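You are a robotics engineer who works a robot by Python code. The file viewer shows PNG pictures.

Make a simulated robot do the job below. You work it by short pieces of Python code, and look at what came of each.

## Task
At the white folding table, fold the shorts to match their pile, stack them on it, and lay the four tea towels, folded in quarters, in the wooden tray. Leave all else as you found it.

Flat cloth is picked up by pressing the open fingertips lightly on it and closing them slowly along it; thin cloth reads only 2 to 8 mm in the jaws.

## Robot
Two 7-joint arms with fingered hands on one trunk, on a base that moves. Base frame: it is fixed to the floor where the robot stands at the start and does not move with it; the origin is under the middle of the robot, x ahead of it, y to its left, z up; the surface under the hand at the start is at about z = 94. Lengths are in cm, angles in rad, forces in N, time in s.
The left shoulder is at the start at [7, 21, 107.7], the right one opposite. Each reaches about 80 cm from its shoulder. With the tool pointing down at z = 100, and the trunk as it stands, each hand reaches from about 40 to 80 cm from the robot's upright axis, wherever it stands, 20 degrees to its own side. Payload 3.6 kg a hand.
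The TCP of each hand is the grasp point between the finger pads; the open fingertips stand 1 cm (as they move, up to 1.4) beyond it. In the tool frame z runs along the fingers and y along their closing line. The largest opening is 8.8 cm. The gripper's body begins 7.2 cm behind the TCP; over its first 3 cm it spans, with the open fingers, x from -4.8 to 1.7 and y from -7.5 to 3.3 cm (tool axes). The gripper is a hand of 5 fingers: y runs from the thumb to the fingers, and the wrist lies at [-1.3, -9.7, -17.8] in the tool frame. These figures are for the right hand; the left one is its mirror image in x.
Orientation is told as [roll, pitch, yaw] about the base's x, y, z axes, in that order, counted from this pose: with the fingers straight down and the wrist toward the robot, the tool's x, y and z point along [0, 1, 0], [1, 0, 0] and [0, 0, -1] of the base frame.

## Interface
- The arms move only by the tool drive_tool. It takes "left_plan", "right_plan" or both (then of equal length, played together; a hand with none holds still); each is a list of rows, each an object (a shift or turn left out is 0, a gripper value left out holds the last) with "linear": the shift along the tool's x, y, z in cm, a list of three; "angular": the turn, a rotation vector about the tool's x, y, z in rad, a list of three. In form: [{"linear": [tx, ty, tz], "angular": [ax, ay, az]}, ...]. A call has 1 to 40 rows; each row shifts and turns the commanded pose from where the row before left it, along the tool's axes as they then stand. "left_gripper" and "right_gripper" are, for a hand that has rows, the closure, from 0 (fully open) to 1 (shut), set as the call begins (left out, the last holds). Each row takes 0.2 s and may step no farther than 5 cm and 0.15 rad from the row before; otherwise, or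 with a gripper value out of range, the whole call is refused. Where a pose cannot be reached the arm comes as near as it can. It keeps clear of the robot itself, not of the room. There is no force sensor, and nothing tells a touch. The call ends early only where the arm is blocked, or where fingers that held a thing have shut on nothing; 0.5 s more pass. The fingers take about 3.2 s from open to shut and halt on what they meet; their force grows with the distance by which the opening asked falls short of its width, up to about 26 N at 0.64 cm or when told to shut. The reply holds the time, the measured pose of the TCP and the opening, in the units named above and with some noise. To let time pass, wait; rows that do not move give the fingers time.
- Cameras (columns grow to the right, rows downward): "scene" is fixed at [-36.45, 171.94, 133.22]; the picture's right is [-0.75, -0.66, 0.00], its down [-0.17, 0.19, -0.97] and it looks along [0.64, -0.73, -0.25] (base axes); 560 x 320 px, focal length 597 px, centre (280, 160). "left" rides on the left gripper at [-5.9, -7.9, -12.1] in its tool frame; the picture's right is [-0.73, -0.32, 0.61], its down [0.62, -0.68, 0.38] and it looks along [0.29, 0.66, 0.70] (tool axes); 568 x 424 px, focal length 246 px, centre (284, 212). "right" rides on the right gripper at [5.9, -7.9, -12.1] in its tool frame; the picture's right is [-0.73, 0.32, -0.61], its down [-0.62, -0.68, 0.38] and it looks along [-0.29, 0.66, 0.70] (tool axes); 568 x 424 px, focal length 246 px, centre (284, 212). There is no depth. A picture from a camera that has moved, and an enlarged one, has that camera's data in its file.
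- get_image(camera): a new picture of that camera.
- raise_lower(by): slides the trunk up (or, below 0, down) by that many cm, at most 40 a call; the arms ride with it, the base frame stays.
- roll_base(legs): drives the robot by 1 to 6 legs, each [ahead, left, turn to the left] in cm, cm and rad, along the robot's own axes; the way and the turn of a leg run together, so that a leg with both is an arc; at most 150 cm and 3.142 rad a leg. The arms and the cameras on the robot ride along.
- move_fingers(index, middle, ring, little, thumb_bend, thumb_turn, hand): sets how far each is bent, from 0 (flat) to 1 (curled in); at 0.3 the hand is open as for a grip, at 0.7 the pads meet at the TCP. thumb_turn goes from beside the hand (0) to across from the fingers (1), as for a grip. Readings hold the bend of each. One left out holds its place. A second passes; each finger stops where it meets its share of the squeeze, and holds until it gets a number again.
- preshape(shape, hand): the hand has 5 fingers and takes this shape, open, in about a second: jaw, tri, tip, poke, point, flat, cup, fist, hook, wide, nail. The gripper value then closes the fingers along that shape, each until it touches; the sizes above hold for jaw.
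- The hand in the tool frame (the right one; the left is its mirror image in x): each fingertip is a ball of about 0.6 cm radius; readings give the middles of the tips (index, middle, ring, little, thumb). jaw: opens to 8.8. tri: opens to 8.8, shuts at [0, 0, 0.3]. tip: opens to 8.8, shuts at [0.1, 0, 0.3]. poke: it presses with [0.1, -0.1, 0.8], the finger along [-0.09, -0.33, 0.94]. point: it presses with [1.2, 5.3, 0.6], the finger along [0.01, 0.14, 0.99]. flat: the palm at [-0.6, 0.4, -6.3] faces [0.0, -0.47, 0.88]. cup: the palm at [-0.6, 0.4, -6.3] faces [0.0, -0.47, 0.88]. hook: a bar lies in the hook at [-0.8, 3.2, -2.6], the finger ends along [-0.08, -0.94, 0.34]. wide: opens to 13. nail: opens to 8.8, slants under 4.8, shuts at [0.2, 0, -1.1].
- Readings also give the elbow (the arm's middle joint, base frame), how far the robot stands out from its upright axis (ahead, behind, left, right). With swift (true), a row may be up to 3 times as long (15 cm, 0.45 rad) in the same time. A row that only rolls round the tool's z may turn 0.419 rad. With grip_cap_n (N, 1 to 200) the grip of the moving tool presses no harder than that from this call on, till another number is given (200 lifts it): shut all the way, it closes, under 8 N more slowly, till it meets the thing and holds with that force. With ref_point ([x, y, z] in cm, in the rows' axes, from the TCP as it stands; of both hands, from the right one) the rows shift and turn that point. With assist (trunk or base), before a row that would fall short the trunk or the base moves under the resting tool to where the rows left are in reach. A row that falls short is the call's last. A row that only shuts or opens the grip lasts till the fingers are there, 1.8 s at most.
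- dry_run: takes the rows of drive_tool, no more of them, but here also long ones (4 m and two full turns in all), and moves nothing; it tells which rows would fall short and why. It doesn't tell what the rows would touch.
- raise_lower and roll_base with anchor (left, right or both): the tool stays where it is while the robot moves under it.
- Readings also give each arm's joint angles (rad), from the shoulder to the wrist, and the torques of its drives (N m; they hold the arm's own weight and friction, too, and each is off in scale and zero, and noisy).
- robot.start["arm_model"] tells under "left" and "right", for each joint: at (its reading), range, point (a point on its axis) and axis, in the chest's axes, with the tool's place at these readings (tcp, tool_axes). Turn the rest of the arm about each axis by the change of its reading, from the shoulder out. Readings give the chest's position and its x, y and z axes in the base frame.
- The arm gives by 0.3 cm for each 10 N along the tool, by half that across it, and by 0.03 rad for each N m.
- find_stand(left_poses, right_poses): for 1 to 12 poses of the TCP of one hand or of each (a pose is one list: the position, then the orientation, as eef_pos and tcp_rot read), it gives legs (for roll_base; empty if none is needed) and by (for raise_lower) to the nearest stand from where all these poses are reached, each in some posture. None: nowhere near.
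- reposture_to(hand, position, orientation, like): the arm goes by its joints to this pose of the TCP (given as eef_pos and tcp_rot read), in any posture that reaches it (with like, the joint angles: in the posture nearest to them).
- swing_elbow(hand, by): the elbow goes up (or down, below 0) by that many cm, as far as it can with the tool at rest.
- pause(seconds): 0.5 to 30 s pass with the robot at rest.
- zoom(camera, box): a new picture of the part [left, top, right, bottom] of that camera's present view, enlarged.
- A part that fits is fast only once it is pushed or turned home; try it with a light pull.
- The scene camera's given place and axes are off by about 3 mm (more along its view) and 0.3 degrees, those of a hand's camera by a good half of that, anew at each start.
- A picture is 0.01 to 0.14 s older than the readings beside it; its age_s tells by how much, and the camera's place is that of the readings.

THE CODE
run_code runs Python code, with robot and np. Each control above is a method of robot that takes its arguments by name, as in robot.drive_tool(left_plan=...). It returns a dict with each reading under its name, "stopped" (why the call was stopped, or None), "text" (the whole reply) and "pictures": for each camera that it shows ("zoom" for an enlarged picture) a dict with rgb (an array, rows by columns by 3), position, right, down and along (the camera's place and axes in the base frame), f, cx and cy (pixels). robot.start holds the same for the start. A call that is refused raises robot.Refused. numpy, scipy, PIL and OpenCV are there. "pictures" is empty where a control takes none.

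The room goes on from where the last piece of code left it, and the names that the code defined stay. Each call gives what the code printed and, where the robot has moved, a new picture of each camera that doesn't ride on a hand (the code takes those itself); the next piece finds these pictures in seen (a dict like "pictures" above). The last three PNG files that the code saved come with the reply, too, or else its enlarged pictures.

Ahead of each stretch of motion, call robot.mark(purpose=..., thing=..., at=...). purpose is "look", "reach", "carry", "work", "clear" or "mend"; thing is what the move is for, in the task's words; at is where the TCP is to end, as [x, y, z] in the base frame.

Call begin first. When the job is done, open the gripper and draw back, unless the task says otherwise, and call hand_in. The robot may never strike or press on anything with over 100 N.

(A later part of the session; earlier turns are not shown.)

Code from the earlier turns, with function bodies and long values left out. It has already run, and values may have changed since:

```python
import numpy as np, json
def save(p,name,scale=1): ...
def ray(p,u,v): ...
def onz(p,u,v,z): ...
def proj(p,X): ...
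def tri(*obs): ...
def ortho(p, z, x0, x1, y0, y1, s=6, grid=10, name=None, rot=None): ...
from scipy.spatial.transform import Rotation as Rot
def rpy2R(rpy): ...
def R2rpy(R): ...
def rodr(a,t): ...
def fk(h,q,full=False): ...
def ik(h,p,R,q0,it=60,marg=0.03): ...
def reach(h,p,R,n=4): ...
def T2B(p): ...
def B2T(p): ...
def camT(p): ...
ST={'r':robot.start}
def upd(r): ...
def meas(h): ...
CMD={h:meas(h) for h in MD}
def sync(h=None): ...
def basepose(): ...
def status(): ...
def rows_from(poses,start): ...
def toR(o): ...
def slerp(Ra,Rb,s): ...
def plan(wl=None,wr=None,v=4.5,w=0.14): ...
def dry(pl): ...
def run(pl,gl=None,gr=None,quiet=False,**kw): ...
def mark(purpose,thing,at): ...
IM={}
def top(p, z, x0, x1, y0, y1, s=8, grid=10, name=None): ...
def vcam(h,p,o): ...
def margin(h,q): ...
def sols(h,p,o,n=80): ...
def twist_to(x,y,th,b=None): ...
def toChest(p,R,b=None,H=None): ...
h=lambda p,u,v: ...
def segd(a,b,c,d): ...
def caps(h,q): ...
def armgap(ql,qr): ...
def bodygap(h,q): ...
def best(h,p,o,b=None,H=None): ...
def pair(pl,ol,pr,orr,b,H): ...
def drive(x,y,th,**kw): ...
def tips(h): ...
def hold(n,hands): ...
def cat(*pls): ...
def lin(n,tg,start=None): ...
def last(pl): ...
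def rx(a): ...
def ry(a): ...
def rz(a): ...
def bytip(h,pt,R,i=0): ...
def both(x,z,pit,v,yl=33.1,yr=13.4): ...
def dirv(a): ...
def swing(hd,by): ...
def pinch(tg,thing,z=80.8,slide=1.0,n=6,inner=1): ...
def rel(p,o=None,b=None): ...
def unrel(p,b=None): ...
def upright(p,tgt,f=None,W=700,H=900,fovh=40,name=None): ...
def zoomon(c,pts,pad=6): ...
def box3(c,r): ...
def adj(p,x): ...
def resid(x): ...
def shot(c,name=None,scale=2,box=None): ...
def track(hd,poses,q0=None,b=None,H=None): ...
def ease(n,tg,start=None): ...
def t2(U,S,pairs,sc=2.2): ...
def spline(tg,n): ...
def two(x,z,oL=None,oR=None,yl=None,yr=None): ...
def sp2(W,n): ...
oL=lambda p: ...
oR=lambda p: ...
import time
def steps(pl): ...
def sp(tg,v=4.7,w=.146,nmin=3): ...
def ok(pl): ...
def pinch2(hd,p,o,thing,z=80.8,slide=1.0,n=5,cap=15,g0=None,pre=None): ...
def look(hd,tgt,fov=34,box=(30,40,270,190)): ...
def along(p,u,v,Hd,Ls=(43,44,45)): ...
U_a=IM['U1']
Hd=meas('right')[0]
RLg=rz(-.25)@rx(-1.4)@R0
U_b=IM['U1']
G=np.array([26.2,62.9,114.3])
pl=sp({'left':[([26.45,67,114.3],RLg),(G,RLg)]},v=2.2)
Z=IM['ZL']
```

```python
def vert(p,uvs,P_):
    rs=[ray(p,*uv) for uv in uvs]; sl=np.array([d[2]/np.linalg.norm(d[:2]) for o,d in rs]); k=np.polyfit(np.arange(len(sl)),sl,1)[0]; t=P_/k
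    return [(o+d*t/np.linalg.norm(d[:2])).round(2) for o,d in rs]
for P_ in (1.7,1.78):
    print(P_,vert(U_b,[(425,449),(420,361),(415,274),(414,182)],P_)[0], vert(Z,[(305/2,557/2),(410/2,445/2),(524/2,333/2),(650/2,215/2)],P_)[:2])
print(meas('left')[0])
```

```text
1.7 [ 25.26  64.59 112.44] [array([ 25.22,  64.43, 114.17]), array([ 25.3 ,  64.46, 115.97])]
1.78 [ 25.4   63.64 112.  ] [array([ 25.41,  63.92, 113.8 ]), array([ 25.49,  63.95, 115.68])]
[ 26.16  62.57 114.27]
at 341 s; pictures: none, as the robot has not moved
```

```python
a=lin(4,{'left':([25.5,62.9,114.3],None)}); a=cat(a,lin(3,{'left':(None,None)},last(a)))
mark('work','tea towel',[25.5,62.9,114.3]); run(a,gl=1,grip_cap_n=200)
shot('left','ZL',2,box=[230,170,430,330]); print(ST['r']['left_fingertips'])
def side(s,z,tilt=0,beta=0,c=(30,60),w=27.8,rl=.15,rr=.35):
    """sideways hold: s along the lay direction; tilt>0: fingers point along +s"""
    Rb=rz(beta); ex=Rb@[1,0,0.]; ey=Rb@[0,1,0.]; m=np.array([c[0],c[1],z])+ey*s
    OL=Rb@rx(tilt)@ry(-rl)@rpy2R([0,0,-np.pi/2]); OR=Rb@rx(tilt)@ry(-rr)@rpy2R([0,0,np.pi/2])
    return (m+ex*w/2,OL),(m-ex*w/2,OR)
print(side(0,120,.3)[0][1][:,2],side(0,120,.3)[1][1][:,2],side(0,120)[0][1][:,0],side(0,120)[1][1][:,0])
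```

```text
t 343.3 stopped None base [-30.25  64.35   0.  ] H 132.66 out [61.0, 27.0, 45.0, 48.0]
  left [ 25.5   62.58 114.33] [-1.39 -0.   -0.25] w 0.0 err [-0.   -0.32  0.03] q [ 0.94  0.65 -1.17  1.57  2.31 -0.37  0.21] elb [ -1.63 101.74 118.2 ]
  right [ 25.01  59.63 141.  ] [ 0.1 -0.7  1.1] w 0.0 err [ 0.01 -0.37  0.  ] q [ 1.56  0.77 -1.05  1.65  2.02 -0.78 -0.29] elb [  0.62  23.7  134.  ]
[[-0.62, 0.15, 0.25], [1.06, 0.1, 0.4], [2.32, -0.12, 0.01], [3.62, -0.08, -0.99], [-0.05, -0.49, 0.12]]
[ 0.15  0.29 -0.94] [ 0.34  0.28 -0.9 ] [0.99 0.   0.15] [-0.94  0.   -0.34]
at 343 s; pictures: scene, ZL.png
```

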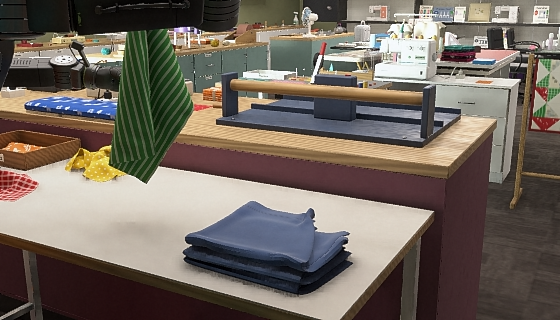

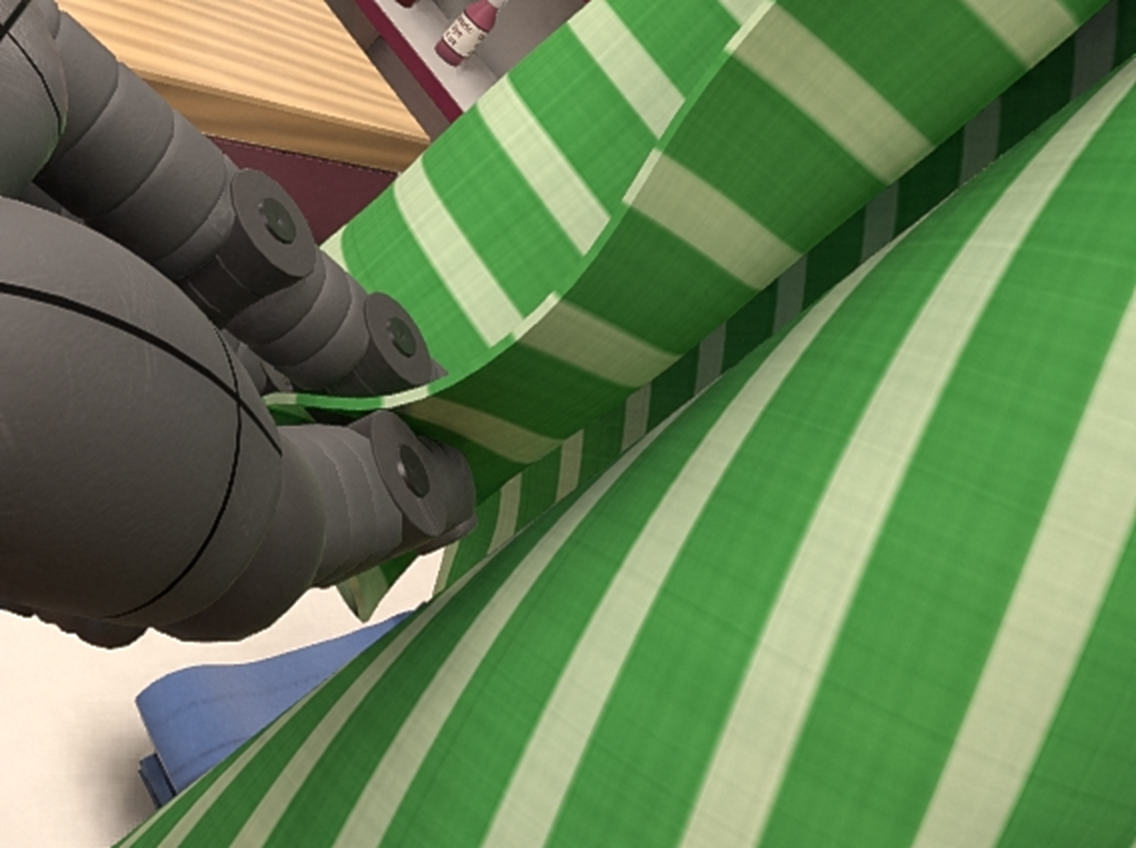

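```python
res=[]; t0=time.time()
for H_ in (120,128):
 for b_ in [(-20,64,0),(-14,64,0),(-18,70,-.25),(-12,70,-.25),(-14,76,-.45),(-22,70,-.25)]:
  for beta in (0,.3):
    c_=(30,60) if beta==0 else (33,60)
    ms=[];gs=[]
    for s,z,tl,rl,rr in [(0,129,0,.55,.55),(30,103,.1,.25,.35),(1.5,82.3,.45,.1,.25)]:
        (pl_,ol),(pr_,orr)=side(s,z,tl,beta,c_,27.3,rl,rr)
        ql,ml=best('left',pl_,ol,b_,H_); qr,mr=best('right',pr_,orr,b_,H_)
        ms+=[round(float(ml),2),round(float(mr),2)]
        gs.append(round(float(min(armgap(ql,qr),bodygap('left',ql),bodygap('right',qr))),1) if ql is not None and qr is not None else -1)
    res.append((min(ms),H_,b_,beta,ms,gs))
for x in sorted(res,reverse=True)[:16]: print(x)
print(time.time()-t0)
```

```text
(0.34, 120, (-14, 64, 0), 0.3, [0.43, 0.34, 0.51, 0.36, 0.41, 0.57], [11.0, 3.5, 15.8])
(0.3, 128, (-14, 76, -0.45), 0.3, [0.49, 0.36, 0.3, 0.36, 0.52, 0.34], [16.6, -0.8, 19.3])
(0.29, 120, (-12, 70, -0.25), 0.3, [0.4, 0.33, 0.36, 0.29, 0.53, 0.69], [12.1, -1.3, 17.0])
(0.29, 120, (-18, 70, -0.25), 0.3, [0.4, 0.29, 0.43, 0.39, 0.45, 0.6], [16.6, 4.7, 19.0])
(0.25, 128, (-12, 70, -0.25), 0.3, [0.55, 0.25, 0.39, 0.34, 0.52, 0.66], [11.6, -1.3, 18.9])
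(0.22, 128, (-14, 76, -0.45), 0, [0.58, 0.23, 0.6, 0.22, 0.55, 0.77], [11.2, 1.5, 17.5])
(0.21, 120, (-14, 64, 0), 0, [0.4, 0.22, 0.32, 0.21, 0.35, 0.34], [7.0, 5.3, 8.6])
(0.19, 120, (-14, 76, -0.45), 0.3, [0.35, 0.19, 0.27, 0.31, 0.51, 0.4], [16.6, -0.8, 19.5])
(0.19, 120, (-14, 76, -0.45), 0, [0.41, 0.44, 0.38, 0.19, 0.53, 0.67], [11.7, 1.5, 16.5])
(0.19, 120, (-18, 70, -0.25), 0, [0.39, 0.42, 0.38, 0.19, 0.43, 0.61], [12.6, 6.4, 14.8])
(0.15, 120, (-12, 70, -0.25), 0, [0.44, 0.26, 0.41, 0.15, 0.52, 0.43], [7.0, 0.4, 10.3])
(0.04, 128, (-12, 70, -0.25), 0, [0.62, 0.04, 0.58, 0.19, 0.53, 0.7], [5.4, 0.4, 13.9])
(-1.0, 128, (-14, 64, 0), 0.3, [0.6, 0.13, 0.64, 0.4, -1.0, 0.84], [10.0, 3.5, -1])
(-1.0, 128, (-14, 64, 0), 0, [0.59, -1.0, 0.46, 0.23, -1.0, 0.62], [-1, 5.3, -1])
(-1.0, 128, (-18, 70, -0.25), 0.3, [0.56, 0.45, 0.59, 0.41, -1.0, 0.55], [16.6, 4.7, -1])
(-1.0, 128, (-18, 70, -0.25), 0, [0.58, 0.22, 0.55, 0.21, -1.0, 0.81], [10.7, 6.4, -1])
2.9692611694335938
at 343 s; pictures: none, as the robot has not moved
```

```python
def now(po,b1,dH=0):
    b0=basepose(); Rb=rz(b0[2]-b1[2]); p=Rb@(np.array(po[0],float)-[b1[0],b1[1],0])+[b0[0],b0[1],dH]; return p,Rb@toR(po[1])
bS=np.array([-21,74,-.22]); cS=(29,62); bet=.3; wS=27.0
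def sd(s,z,tl,rl,rr,tr=None):
    L_,R_=side(s,z,tl,bet,cS,wS,rl,rr)
    if tr is not None: R_=side(s,z,tr,bet,cS,wS,rl,rr)[1]
    return L_,R_
for s,z,tl,rl,rr in [(-2,129,0,.55,.55),(14,114,.05,.4,.45),(30,103,.1,.25,.35),(11,92,.3,.15,.3),(1.5,82.3,.4,.1,.25)]:
    L_,R_=sd(s,z,tl,rl,rr); ql,ml=best('left',*L_,bS,121); qr,mr=best('right',*R_,bS,121)
    print(s,round(ml,2),round(mr,2),round(armgap(ql,qr),1),round(bodygap('right',qr),1),ql.round(1),qr.round(1))
L_,R_=sd(-2,129,0,.55,.55); Ln,Rn=now(L_,bS,11.7),now(R_,bS,11.7); print(Ln[0],Rn[0])
l0,r0=CMD['left'],CMD['right']
def swingto(L1,R1,n=3):
    l0,r0=CMD['left'],CMD['right']; d0=l0[0]-r0[0]; d1=L1[0]-R1[0]; m0=(l0[0]+r0[0])/2; m1=(L1[0]+R1[0])/2
    ax=np.cross(d0,d1); an=np.arctan2(np.linalg.norm(ax),d0@d1); ax/=np.linalg.norm(ax); W={'left':[],'right':[]}
    for i in range(1,n+1):
        t=i/n; d=Rot.from_rotvec(ax*an*t).apply(d0)/np.linalg.norm(d0)*((1-t)*np.linalg.norm(d0)+t*np.linalg.norm(d1)-3*np.sin(np.pi*t)); m=m0+(m1-m0)*t
        W['left'].append((m+d/2,slerp(l0[1],L1[1],t))); W['right'].append((m-d/2,slerp(r0[1],R1[1],t)))
    return W
pl=sp(swingto(Ln,Rn),v=4)
print([round(float(np.linalg.norm(a[0]-b_[0])),1) for a,b_ in zip(pl['left'],pl['right'])])
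if ok(pl):
    mark('work','tea towel',Ln[0])
    if run(pl):
        shot('scene','S1',2.2,[0,0,300,200]); shot('left','L1'); shot('right','R1')
```

```text
-2 0.42 0.24 16.3 18.0 [ 2.2  0.3 -1.8  1.2  1.8 -1.  -0.3] [ 2.2  0.9 -1.5  1.9  2.4 -1.2 -1.2]
14 0.51 0.22 17.5 10.6 [ 2.2  0.9 -2.1  1.8  1.7 -0.8 -0.2] [ 1.6  0.6 -1.2  2.3  1.7 -1.  -0.5]
30 0.49 0.35 10.1 3.9 [ 1.9  1.4 -1.9  2.   1.7 -0.9 -0.6] [ 1.4  0.1 -1.6  2.2  1.1 -0.9 -0. ]
11 0.57 0.44 19.2 14.1 [ 1.6  0.6 -2.   1.5  1.6 -0.8 -0.3] [ 0.7  0.7 -1.1  2.1  1.6 -0.9 -1.1]
1.5 0.43 0.62 19.3 21.8 [ 1.4  0.1 -1.9  0.7  1.8 -0.9 -0.5] [ 1.   0.8 -1.7  1.6 -0.7  0.8  1.1]
[ 33.86  68.7  140.7 ] [ 10.47  55.22 140.7 ]
[26.5, 26.1, 25.6, 25.2, 24.8, 24.5, 24.3, 24.2, 24.2, 24.2, 24.2, 24.4, 24.6, 24.9, 25.3, 25.7, 26.2, 26.6, 27.0]
19 rows: every row is in reach
left fingertips at the last pose, as now bent (base frame): [[90.0, 78.8, 140.2], [91.3, 78.2, 141.1], [91.8, 77.3, 142.0], [92.1, 76.8, 143.5], [90.7, 78.9, 140.5]]
right fingertips at the last pose, as now bent (base frame): [[72.1, 98.9, 140.1], [73.3, 98.0, 140.8], [73.6, 97.0, 141.8], [74.0, 96.8, 143.5], [72.3, 98.3, 140.6]]
t 349.7 stopped None base [-30.25  64.35   0.  ] H 132.65 out [67.0, 27.0, 36.0, 51.0]
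  left [ 33.71  68.19 140.83] [ 0.55  0.   -1.05] w 0.0 err [-0.15 -0.52  0.13] q [ 2.08  0.35 -1.59  1.23  1.6  -1.14 -0.28] elb [  2.73  93.03 147.2 ]
  right [ 10.61  54.87 140.66] [-0.55 -0.    2.1 ] w 0.0 err [ 0.14 -0.35 -0.04] q [ 1.93  0.91 -1.2   1.92  2.29 -1.29 -1.08] elb [ -4.05  20.52 141.1 ]
at 351 s; pictures: scene, S1.png, L1.png, R1.png
```

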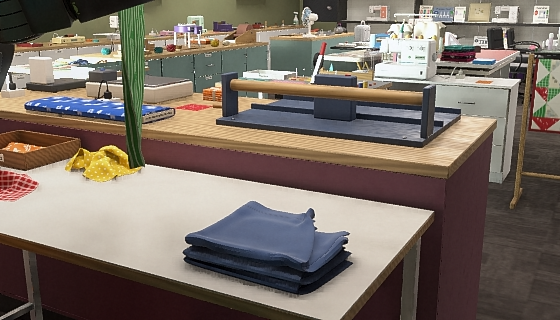

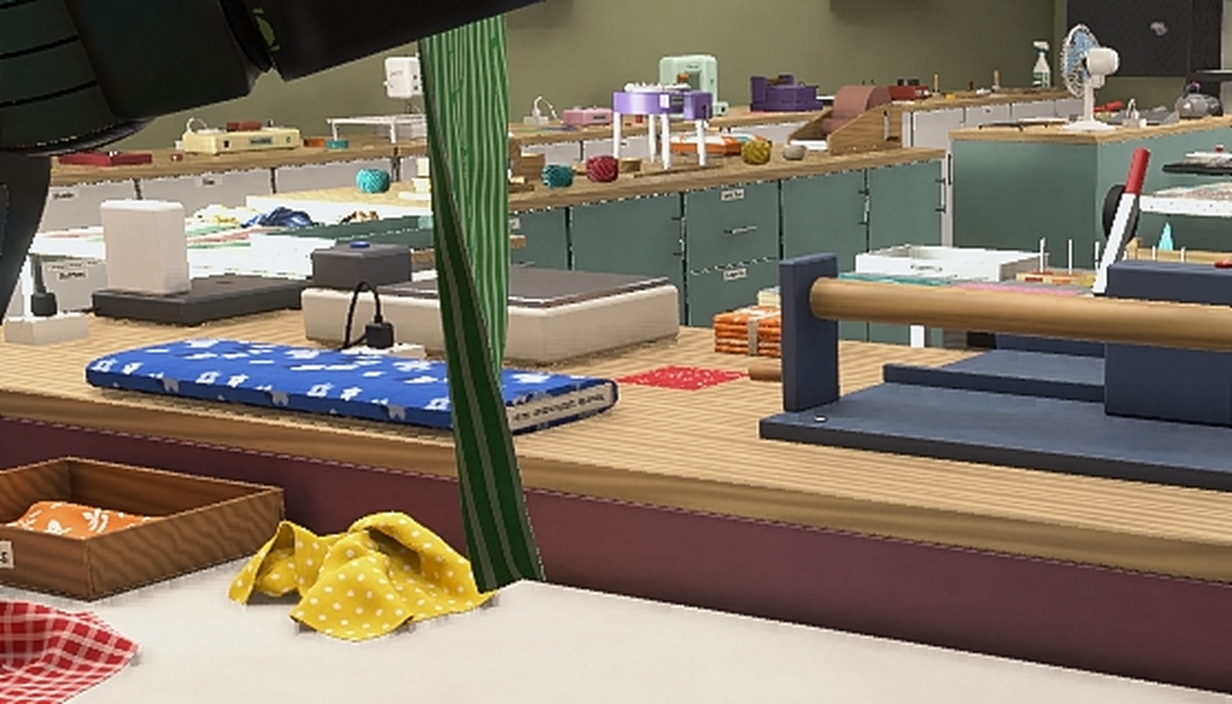

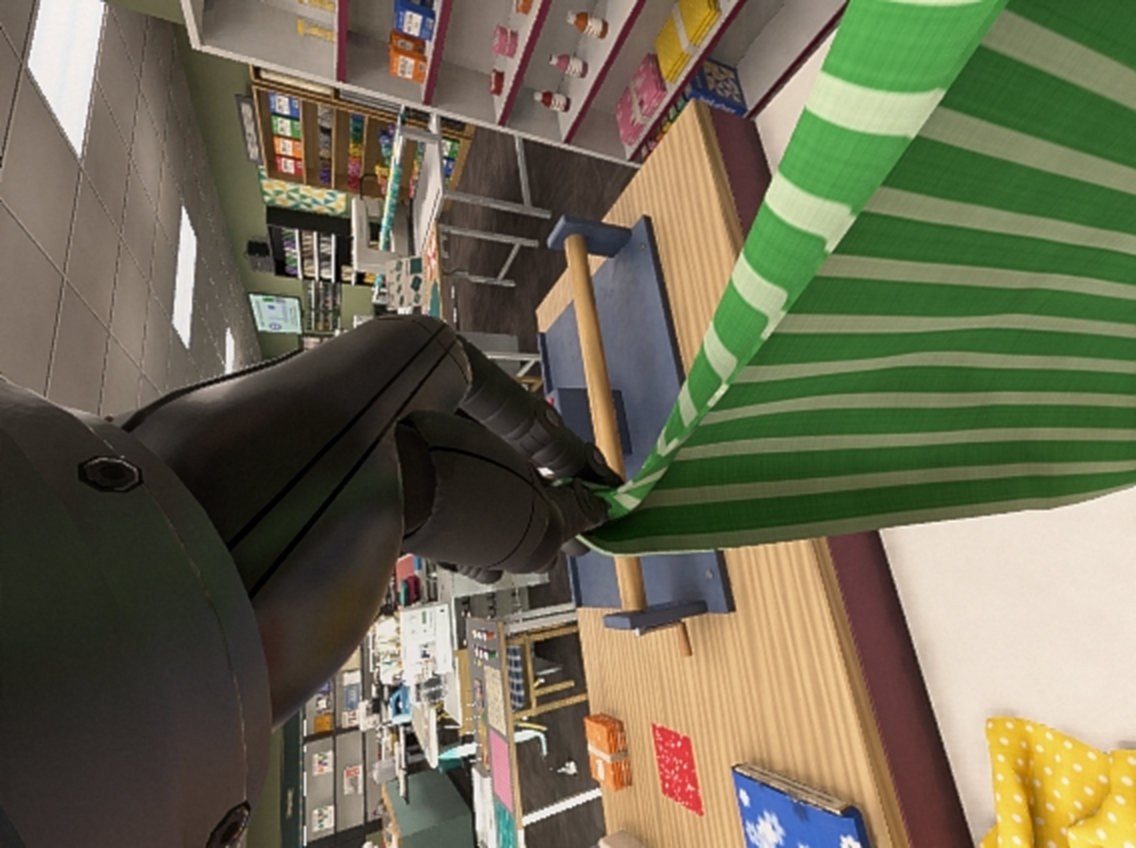

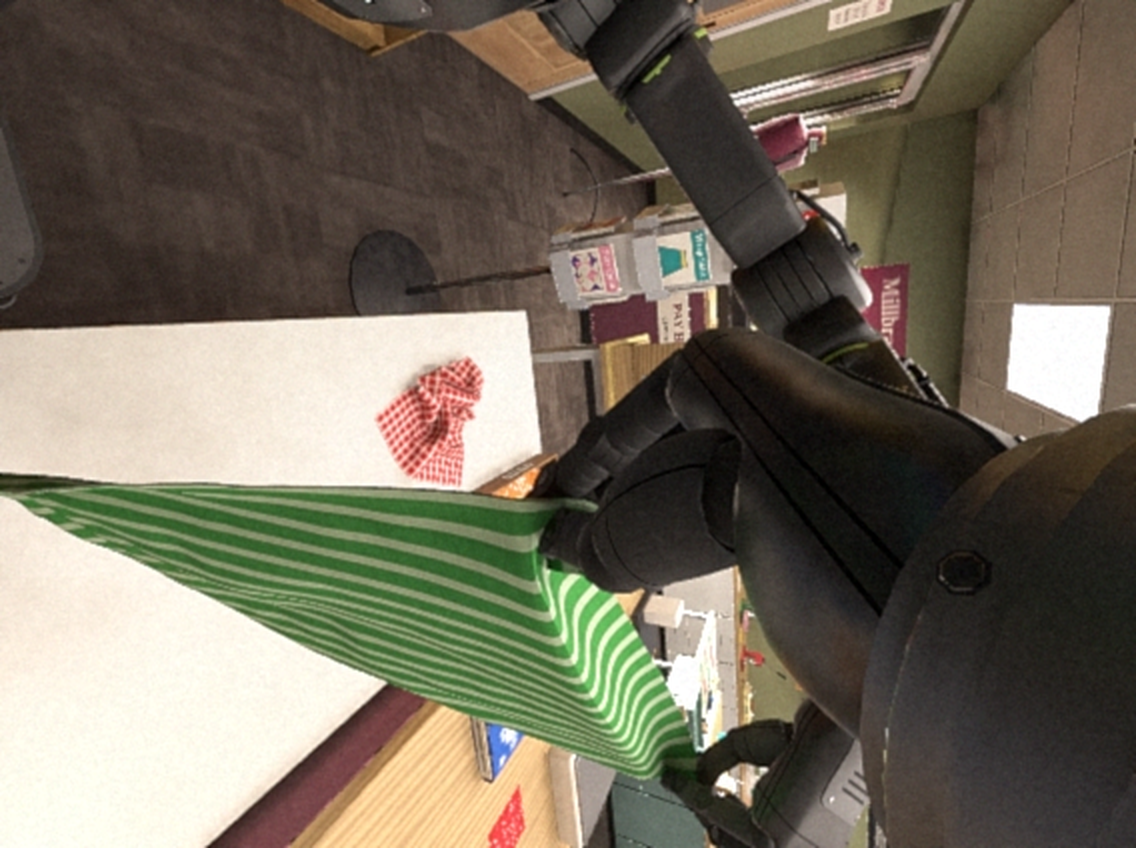

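```python
mark('carry','tea towel',L_[0])
drive(*bS)
upd(robot.raise_lower(by=-11.5)); sync(); status()
time.sleep(2)
shot('scene','S1',2.2,[20,40,300,240]); shot('right','R1'); shot('left','L1')
```

```text
t 353.1 stopped None base [-21.02  73.77  -0.22] H 132.65 out [67.0, 27.0, 35.0, 51.0]
  left [ 42.09  63.3  140.98] [ 0.55  0.   -1.28] w 0.0 err [0. 0. 0.] q [ 2.08  0.35 -1.59  1.23  1.59 -1.14 -0.28] elb [ 17.68  94.5  147.2 ]
  right [ 16.59  55.51 140.71] [-0.56 -0.    1.87] w 0.0 err [0. 0. 0.] q [ 1.93  0.91 -1.2   1.92  2.29 -1.29 -1.08] elb [ -5.15  25.36 141.1 ]
t 355.3 stopped None base [-21.02  73.77  -0.22] H 121.09 out [67.0, 27.0, 35.0, 51.0]
  left [ 42.07  63.3  129.55] [ 0.55  0.   -1.28] w 0.0 err [0. 0. 0.] q [ 2.09  0.35 -1.59  1.22  1.6  -1.14 -0.28] elb [ 17.56  94.42 135.8 ]
  right [ 16.73  55.58 129.22] [-0.56  0.    1.88] w 0.0 err [0. 0. 0.] q [ 1.94  0.91 -1.21  1.91  2.29 -1.29 -1.09] elb [ -5.13  25.46 129.6 ]
at 356 s; pictures: scene, S1.png, R1.png, L1.png
```

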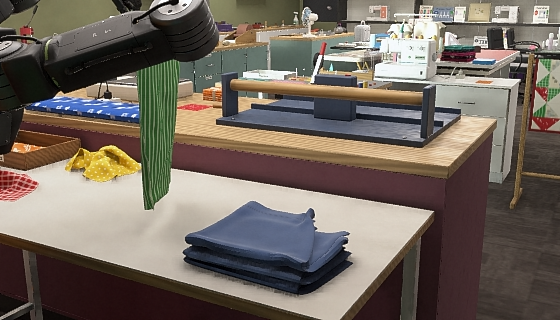

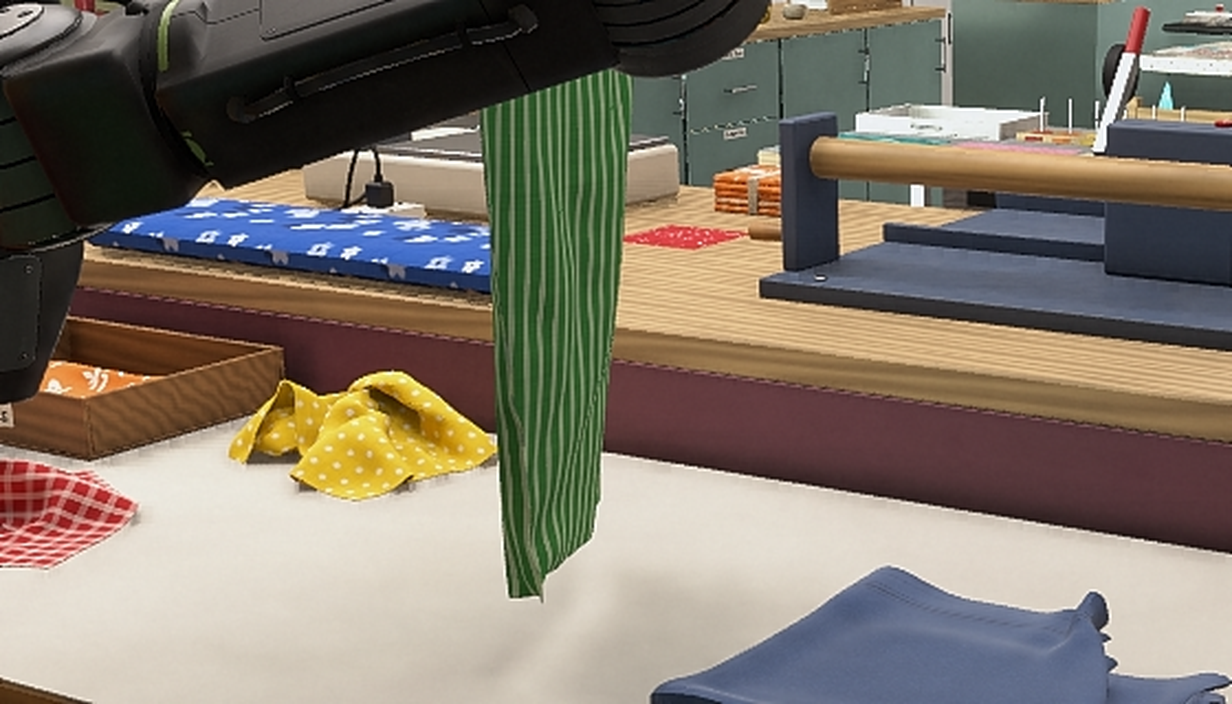

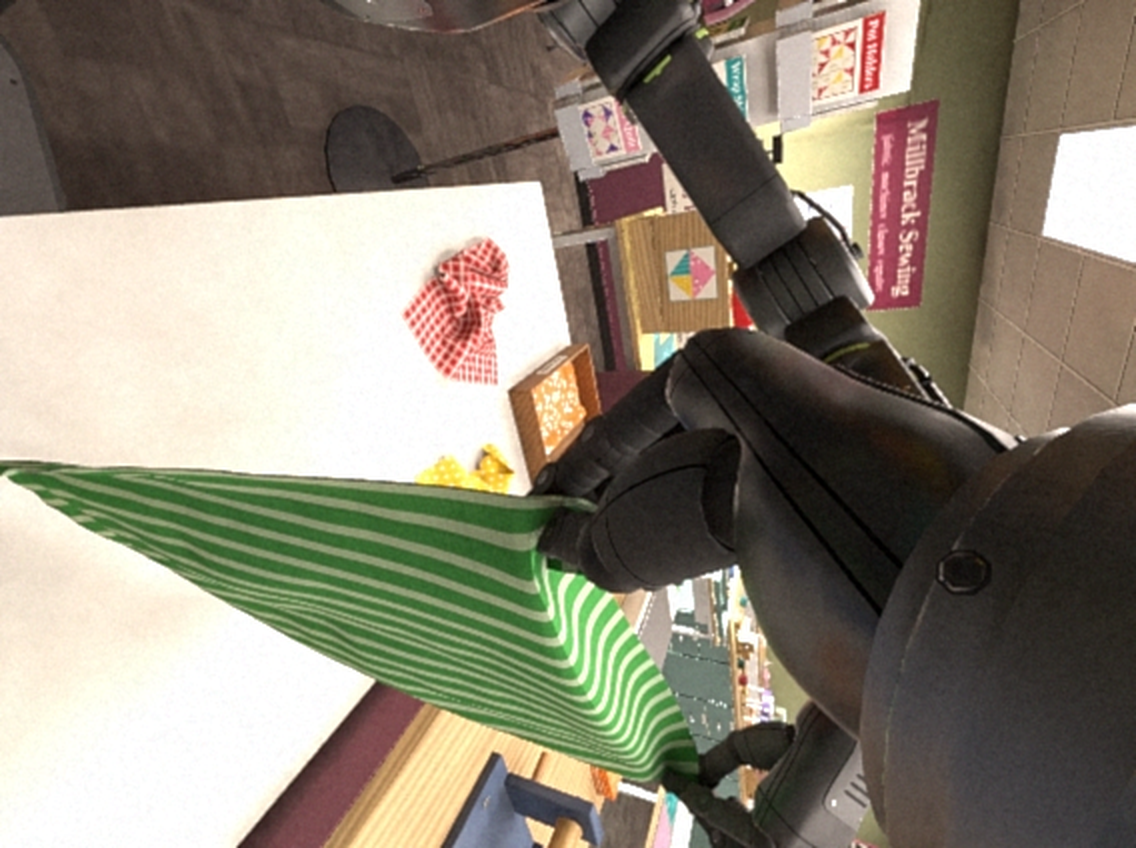

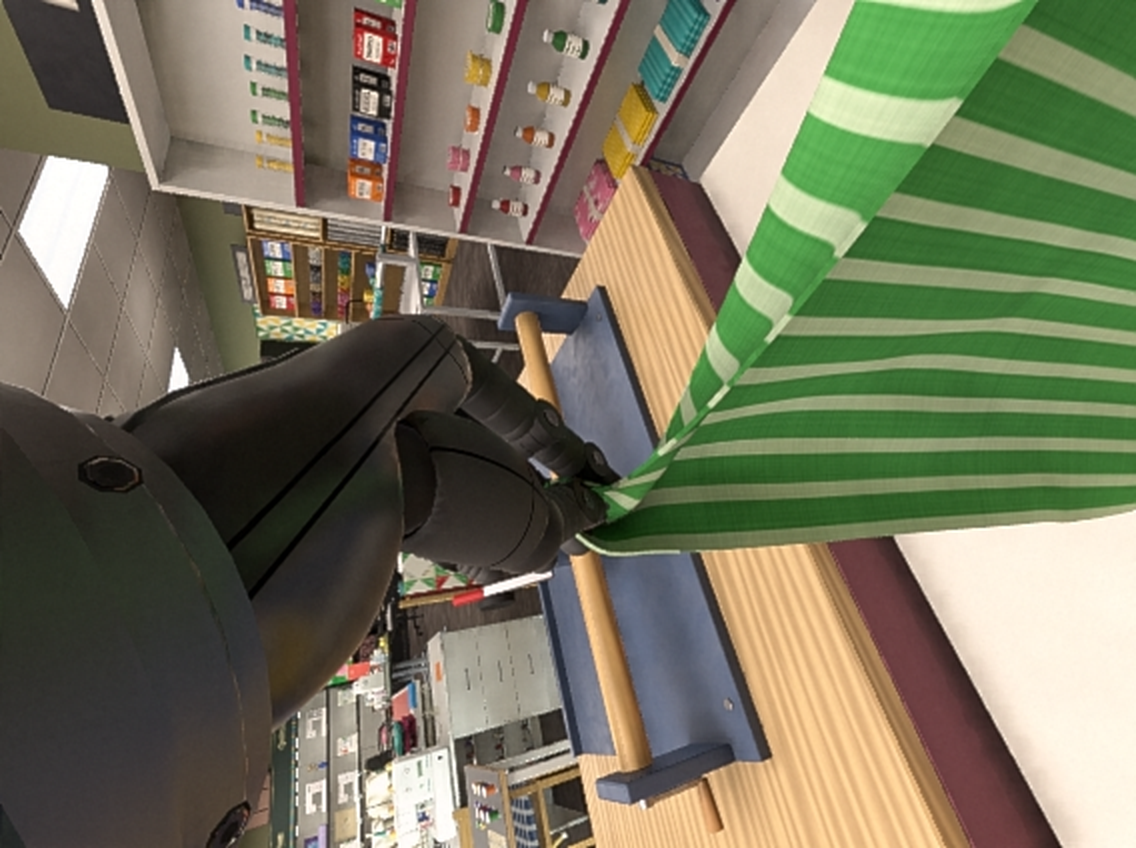

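```python
wS=27.2
W=[sd(1.5,126,0,.55,.55),sd(7,122.3,0,.5,.52),sd(15,116.3,.03,.42,.46),sd(23,109.7,.06,.33,.4),sd(30,103.3,.1,.25,.35)]
pl=sp(dict(left=[w[0] for w in W],right=[w[1] for w in W]),v=2.7)
if ok(pl):
    mark('work','tea towel',W[-1][0][0]); run(pl)
    shot('scene','S1',2.2,[20,90,260,250]); top(IM['S1'],80.1,5,55,45,95,s=16,grid=5,name='T1'); shot('left','L1')
```

```text
27 rows: every row is in reach
left fingertips at the last pose, as now bent (base frame): [[115.5, 85.1, 102.5], [116.8, 84.0, 103.1], [117.3, 82.9, 103.7], [117.6, 81.9, 105.0], [115.9, 84.6, 103.1]]
right fingertips at the last pose, as now bent (base frame): [[102.6, 108.9, 102.8], [103.6, 107.8, 103.2], [103.6, 106.5, 104.0], [104.0, 105.9, 105.5], [102.7, 108.2, 103.3]]
t 362.1 stopped None base [-21.02  73.77  -0.22] H 121.16 out [52.0, 27.0, 58.0, 27.0]
  left [ 33.17  94.82 103.08] [ 0.25  0.1  -1.27] w 0.0 err [ 0.05  0.14 -0.22] q [ 1.76  1.4  -1.76  1.97  1.67 -0.97 -0.6 ] elb [  4.95 119.86 122.1 ]
  right [  7.43  86.77 103.24] [-0.36 -0.1   1.87] w 0.0 err [ 0.29  0.13 -0.06] q [ 1.7   0.05 -1.72  2.15  1.13 -0.66  0.16] elb [ 11.21  46.17 124.8 ]
at 362 s; pictures: scene, S1.png, T1.png, L1.png
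```

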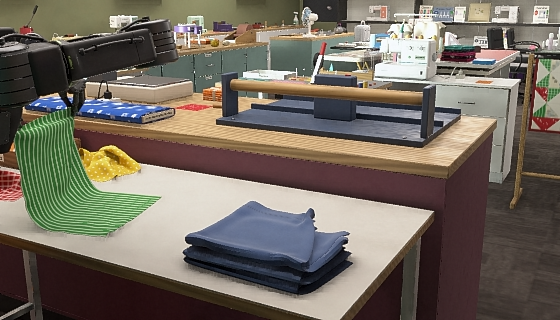

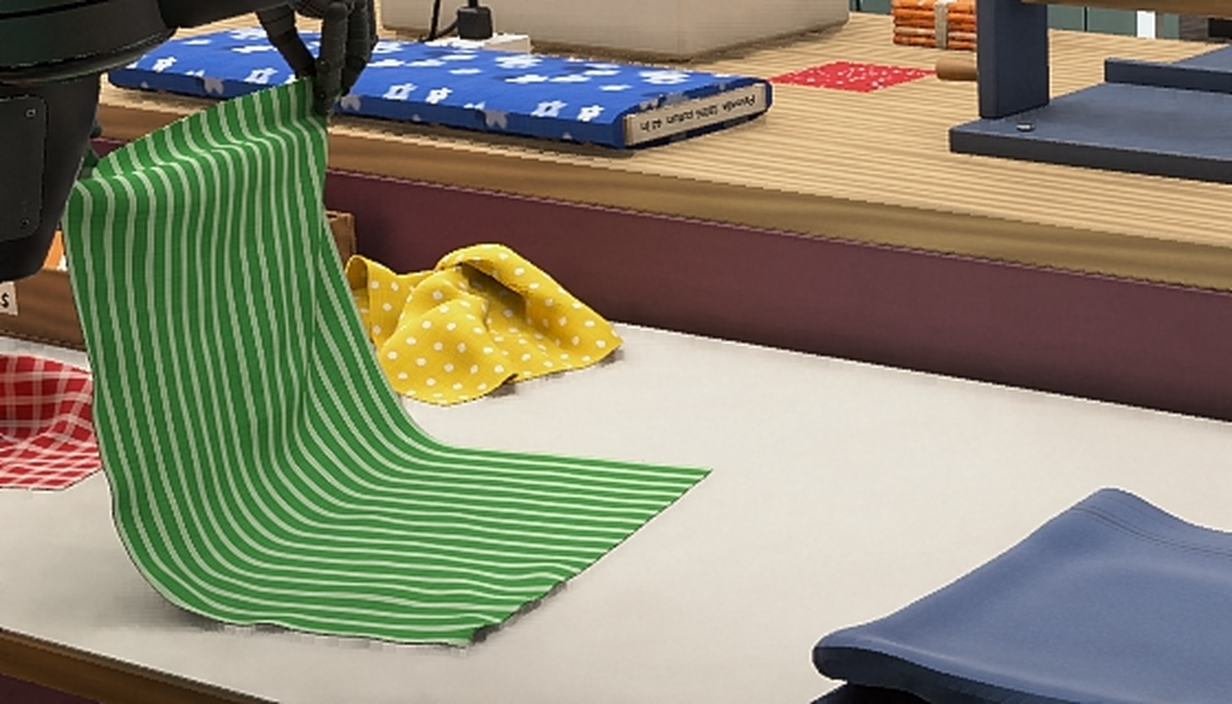

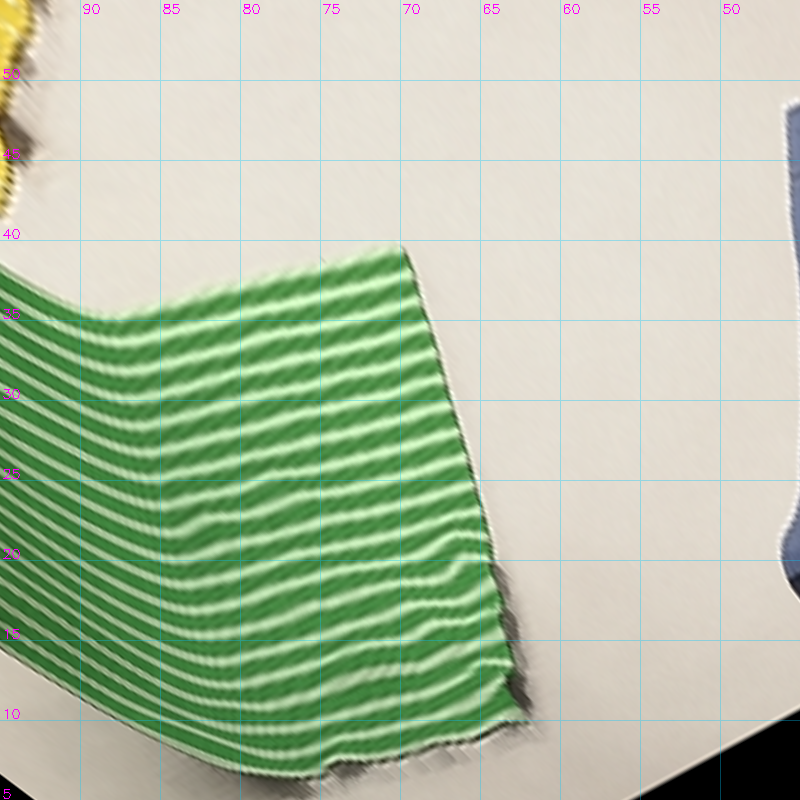

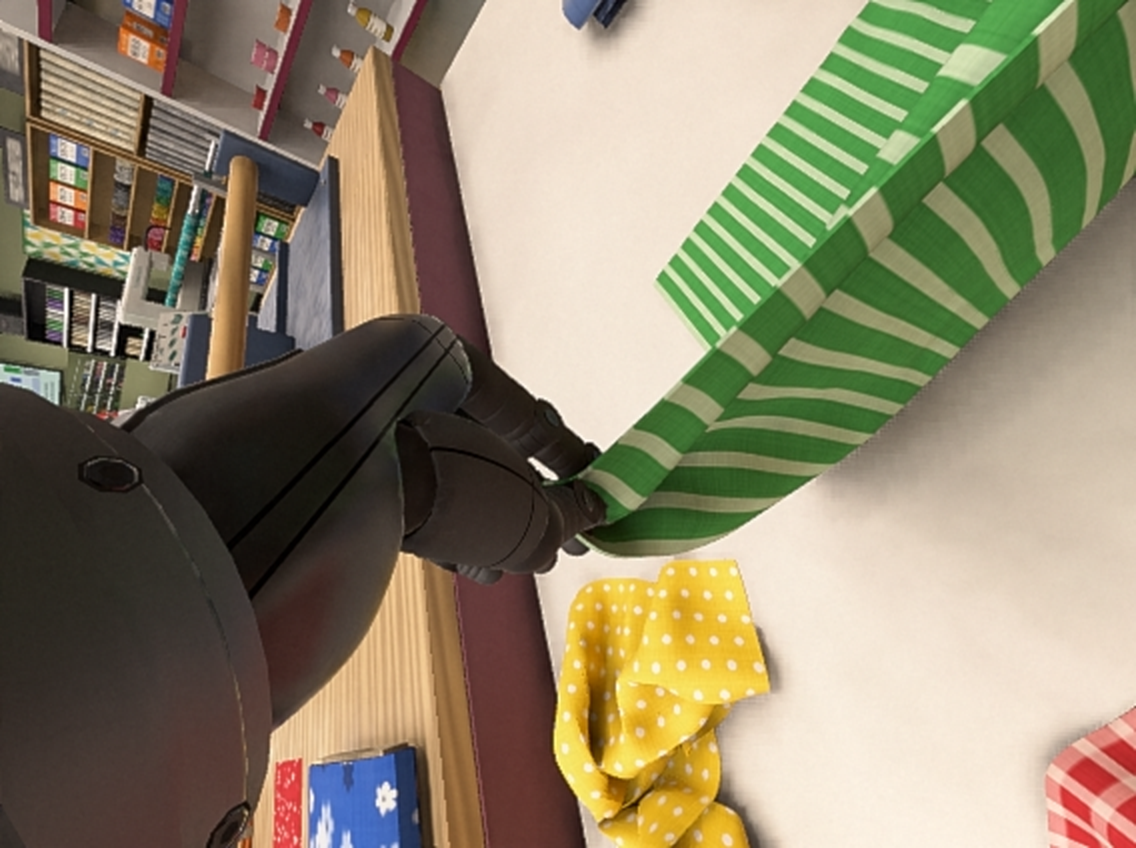

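```python
cf=onz(IM['L1'],656/2,284/2,80.15); cfs=onz(IM['S1'],712/2.2,470/2.2,80.15); cn=onz(IM['S1'],468/2.2,646/2.2,80.2); print(cf,cfs,cn)
cn=cn+(cf-cfs)*.5
cS=((cf+cn)/2)[:2]; bet=float(np.arctan2(*(cf-cn)[1::-1])); print(cS,bet,np.linalg.norm(cf-cn))
cS=cS+.2*dirv(bet)[:2]
W=[sd(18,99.8,.18,.22,.33),sd(9.5,91.5,.32,.16,.28),sd(1.8,83.2,.45,.1,.22,.42)]
pl=sp(dict(left=[w[0] for w in W],right=[w[1] for w in W]),v=2.7)
for hd in ('left','right'):
    p_,R_=pl[hd][-1]; print(hd,p_,'wrist',p_+R_@[1.3 if hd=='left' else -1.3,-9.7,-17.8])
if ok(pl):
    mark('work','tea towel',W[-1][0][0]); run(pl)
    shot('scene','S1',2.2,[20,110,260,270]); shot('left','L1'); shot('right','R1')
```

```text
[39.01 69.99 80.15] [39.27 69.61 80.15] [ 9.96 61.86 80.2 ]
[24.42 66.02] 0.2655679298107328 30.23964135211062
left [37.27 71.38 83.2 ] wrist [ 36.55  72.19 103.48]
right [11.02 64.24 83.2 ] wrist [12.71 48.06 95.37]
19 rows: every row is in reach
left fingertips at the last pose, as now bent (base frame): [[93.7, 76.3, 82.4], [94.9, 75.0, 83.0], [95.2, 73.8, 83.3], [95.3, 72.5, 84.3], [94.0, 75.7, 82.9]]
right fingertips at the last pose, as now bent (base frame): [[81.6, 100.6, 82.8], [82.5, 99.4, 83.1], [82.4, 98.0, 83.5], [82.5, 96.9, 84.9], [81.7, 99.7, 83.1]]
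t 366.7 stopped None base [-21.02  73.77  -0.22] H 121.44 out [64.0, 27.0, 37.0, 41.0]
  left [37.23 71.34 83.08] [ 0.1   0.45 -1.31] w 0.0 err [-0.04 -0.04 -0.12] q [ 1.4   0.35 -1.9   1.17  1.53 -0.94 -0.27] elb [ 20.75  94.04 115.5 ]
  right [11.14 64.29 83.27] [-0.22 -0.42  1.84] w 0.0 err [0.12 0.05 0.07] q [ 1.59  0.48 -2.56  1.85  0.59  0.5   0.17] elb [  5.48  32.89 119.6 ]
at 367 s; pictures: scene, S1.png, L1.png, R1.png
```

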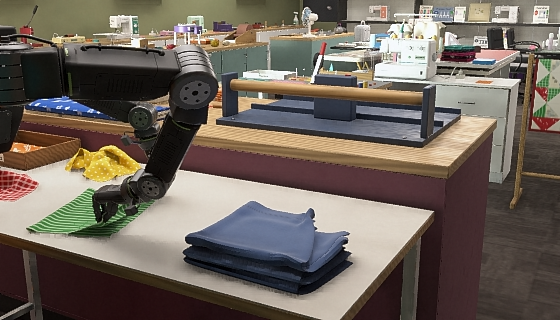

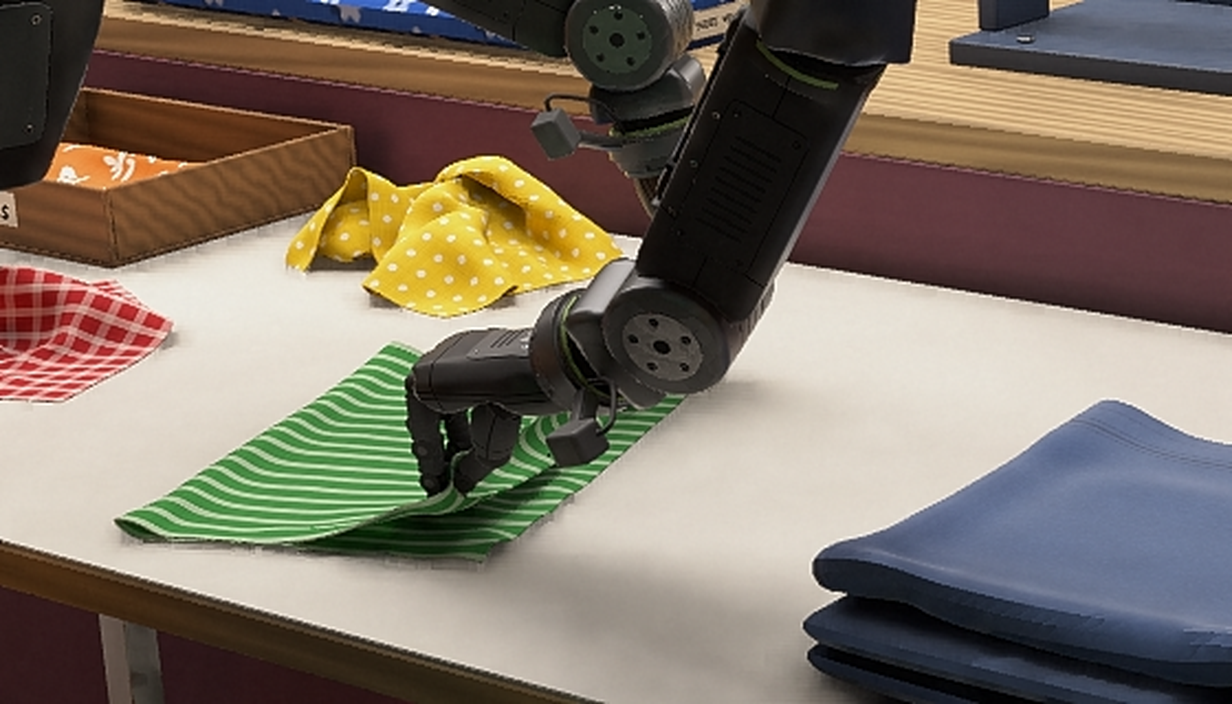

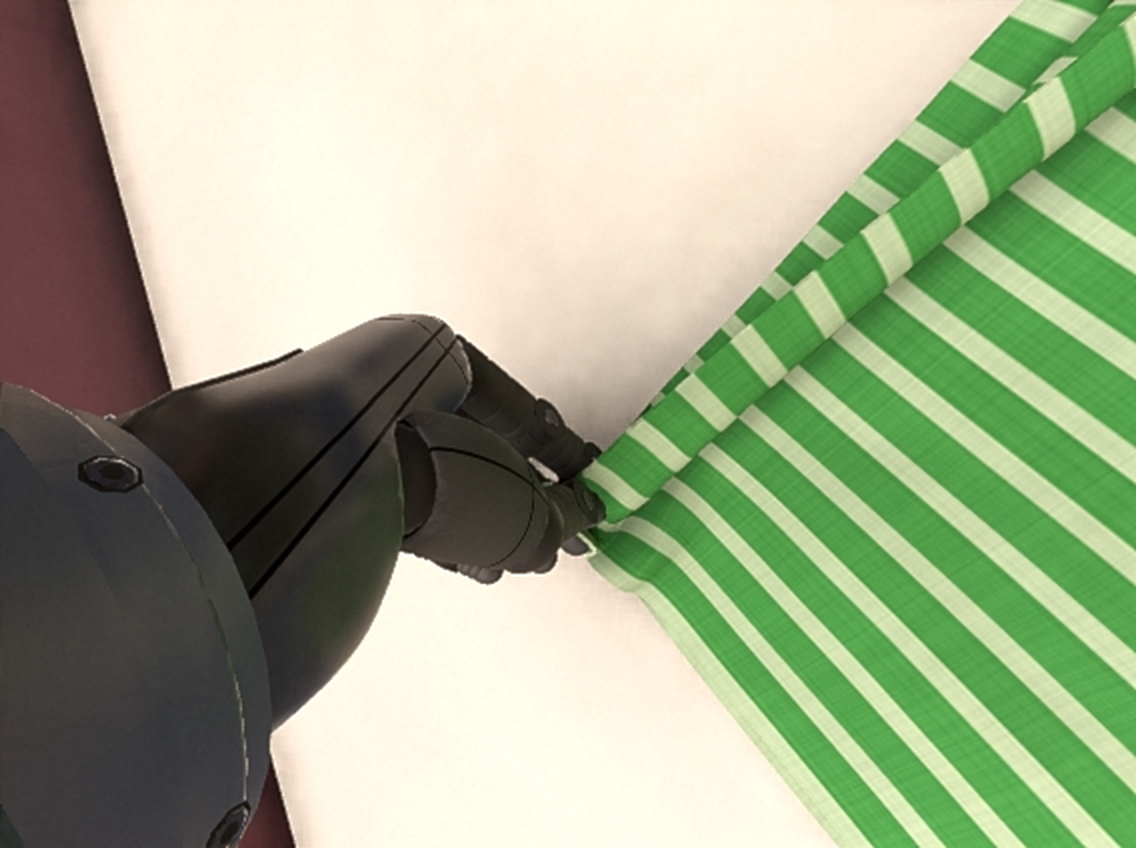

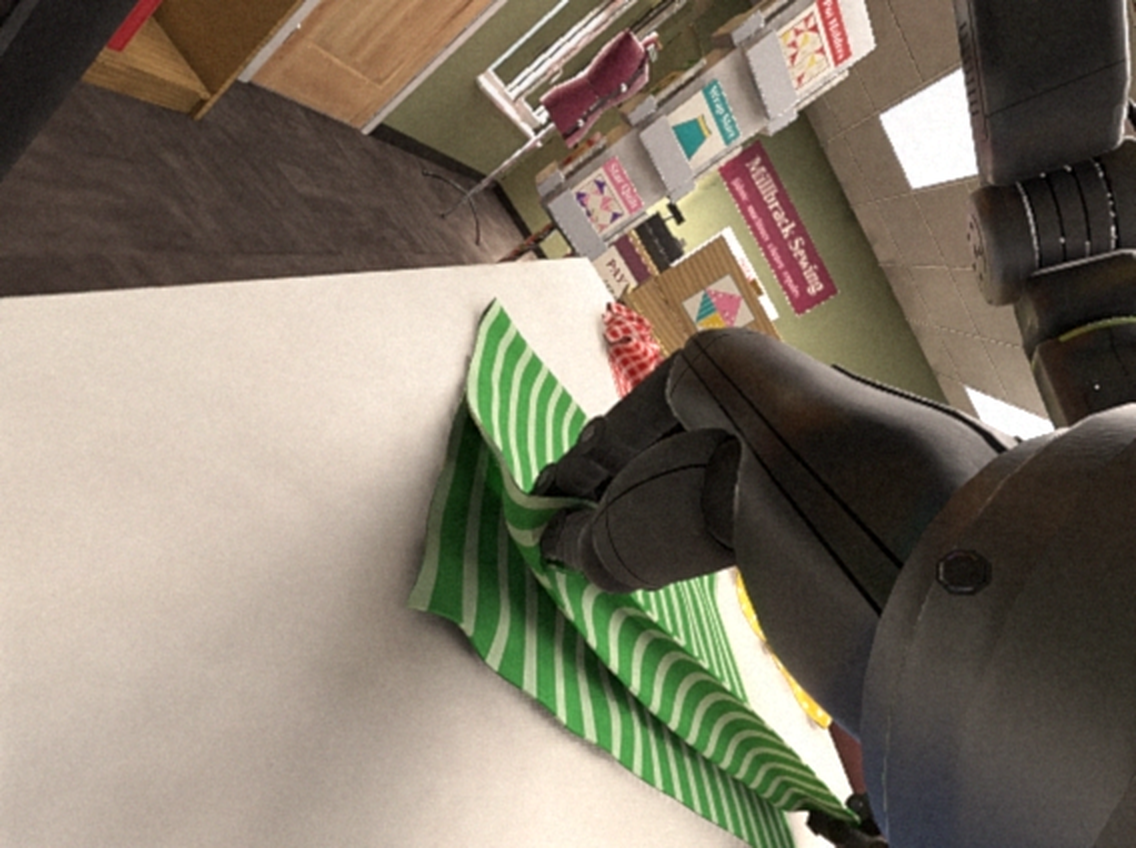

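```python
wS=26.8
w=sd(1.7,82.2,.5,.1,.2,.45)
a=lin(2,dict(left=w[0],right=w[1]))
mark('work','tea towel',w[0][0])
if ok(a) and run(a,quiet=True):
    w1=sd(1.2,82.3,.5,.1,.2,.45); w2=sd(-2.5,82.8,.4,.1,.2,.35); w3=sd(-3,88,.25,.1,.2,.2)
    a=lin(4,dict(left=w1[0],right=w1[1])); a=cat(a,lin(3,dict(left=w2[0],right=w2[1]),last(a))); a=cat(a,lin(2,dict(left=w3[0],right=w3[1]),last(a)))
    if ok(a):
        mark('clear','tea towel',w3[0][0]); run(a,gl=.68,gr=.68)
        shot('scene','S1',2.2,[20,130,230,260]); shot('left','L1'); shot('right','R1')
```

```text
2 rows: every row is in reach
left fingertips at the last pose, as now bent (base frame): [[93.5, 76.4, 81.4], [94.7, 75.2, 82.0], [95.1, 73.9, 82.3], [95.0, 72.6, 83.3], [93.7, 75.8, 81.9]]
right fingertips at the last pose, as now bent (base frame): [[81.5, 100.3, 81.9], [82.5, 99.1, 82.1], [82.4, 97.7, 82.4], [82.5, 96.6, 83.8], [81.7, 99.5, 82.1]]
9 rows: every row is in reach
left fingertips at the last pose, as now bent (base frame): [[89.2, 74.2, 87.3], [90.5, 73.0, 87.7], [90.9, 71.8, 88.1], [91.2, 70.5, 89.2], [89.5, 73.6, 87.9]]
right fingertips at the last pose, as now bent (base frame): [[77.2, 98.1, 87.7], [78.3, 97.0, 87.8], [78.3, 95.6, 88.3], [78.7, 94.6, 89.8], [77.5, 97.3, 88.0]]
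t 370.1 stopped None base [-21.03  73.77  -0.22] H 121.17 out [66.0, 27.0, 37.0, 45.0]
  left [38.55 66.7  87.86] [ 0.1   0.25 -1.31] w 2.87 err [ 0.22  0.   -0.14] q [ 1.43  0.38 -1.8   1.23  1.54 -0.86 -0.26] elb [ 20.9   94.72 116.5 ]
  right [12.47 59.69 88.01] [-0.2  -0.2   1.83] w 2.83 err [-0.    0.03  0.01] q [ 1.83  0.6  -2.55  2.01  0.03  0.36  0.78] elb [  2.87  30.28 125.5 ]
at 370 s; pictures: scene, S1.png, L1.png, R1.png
```

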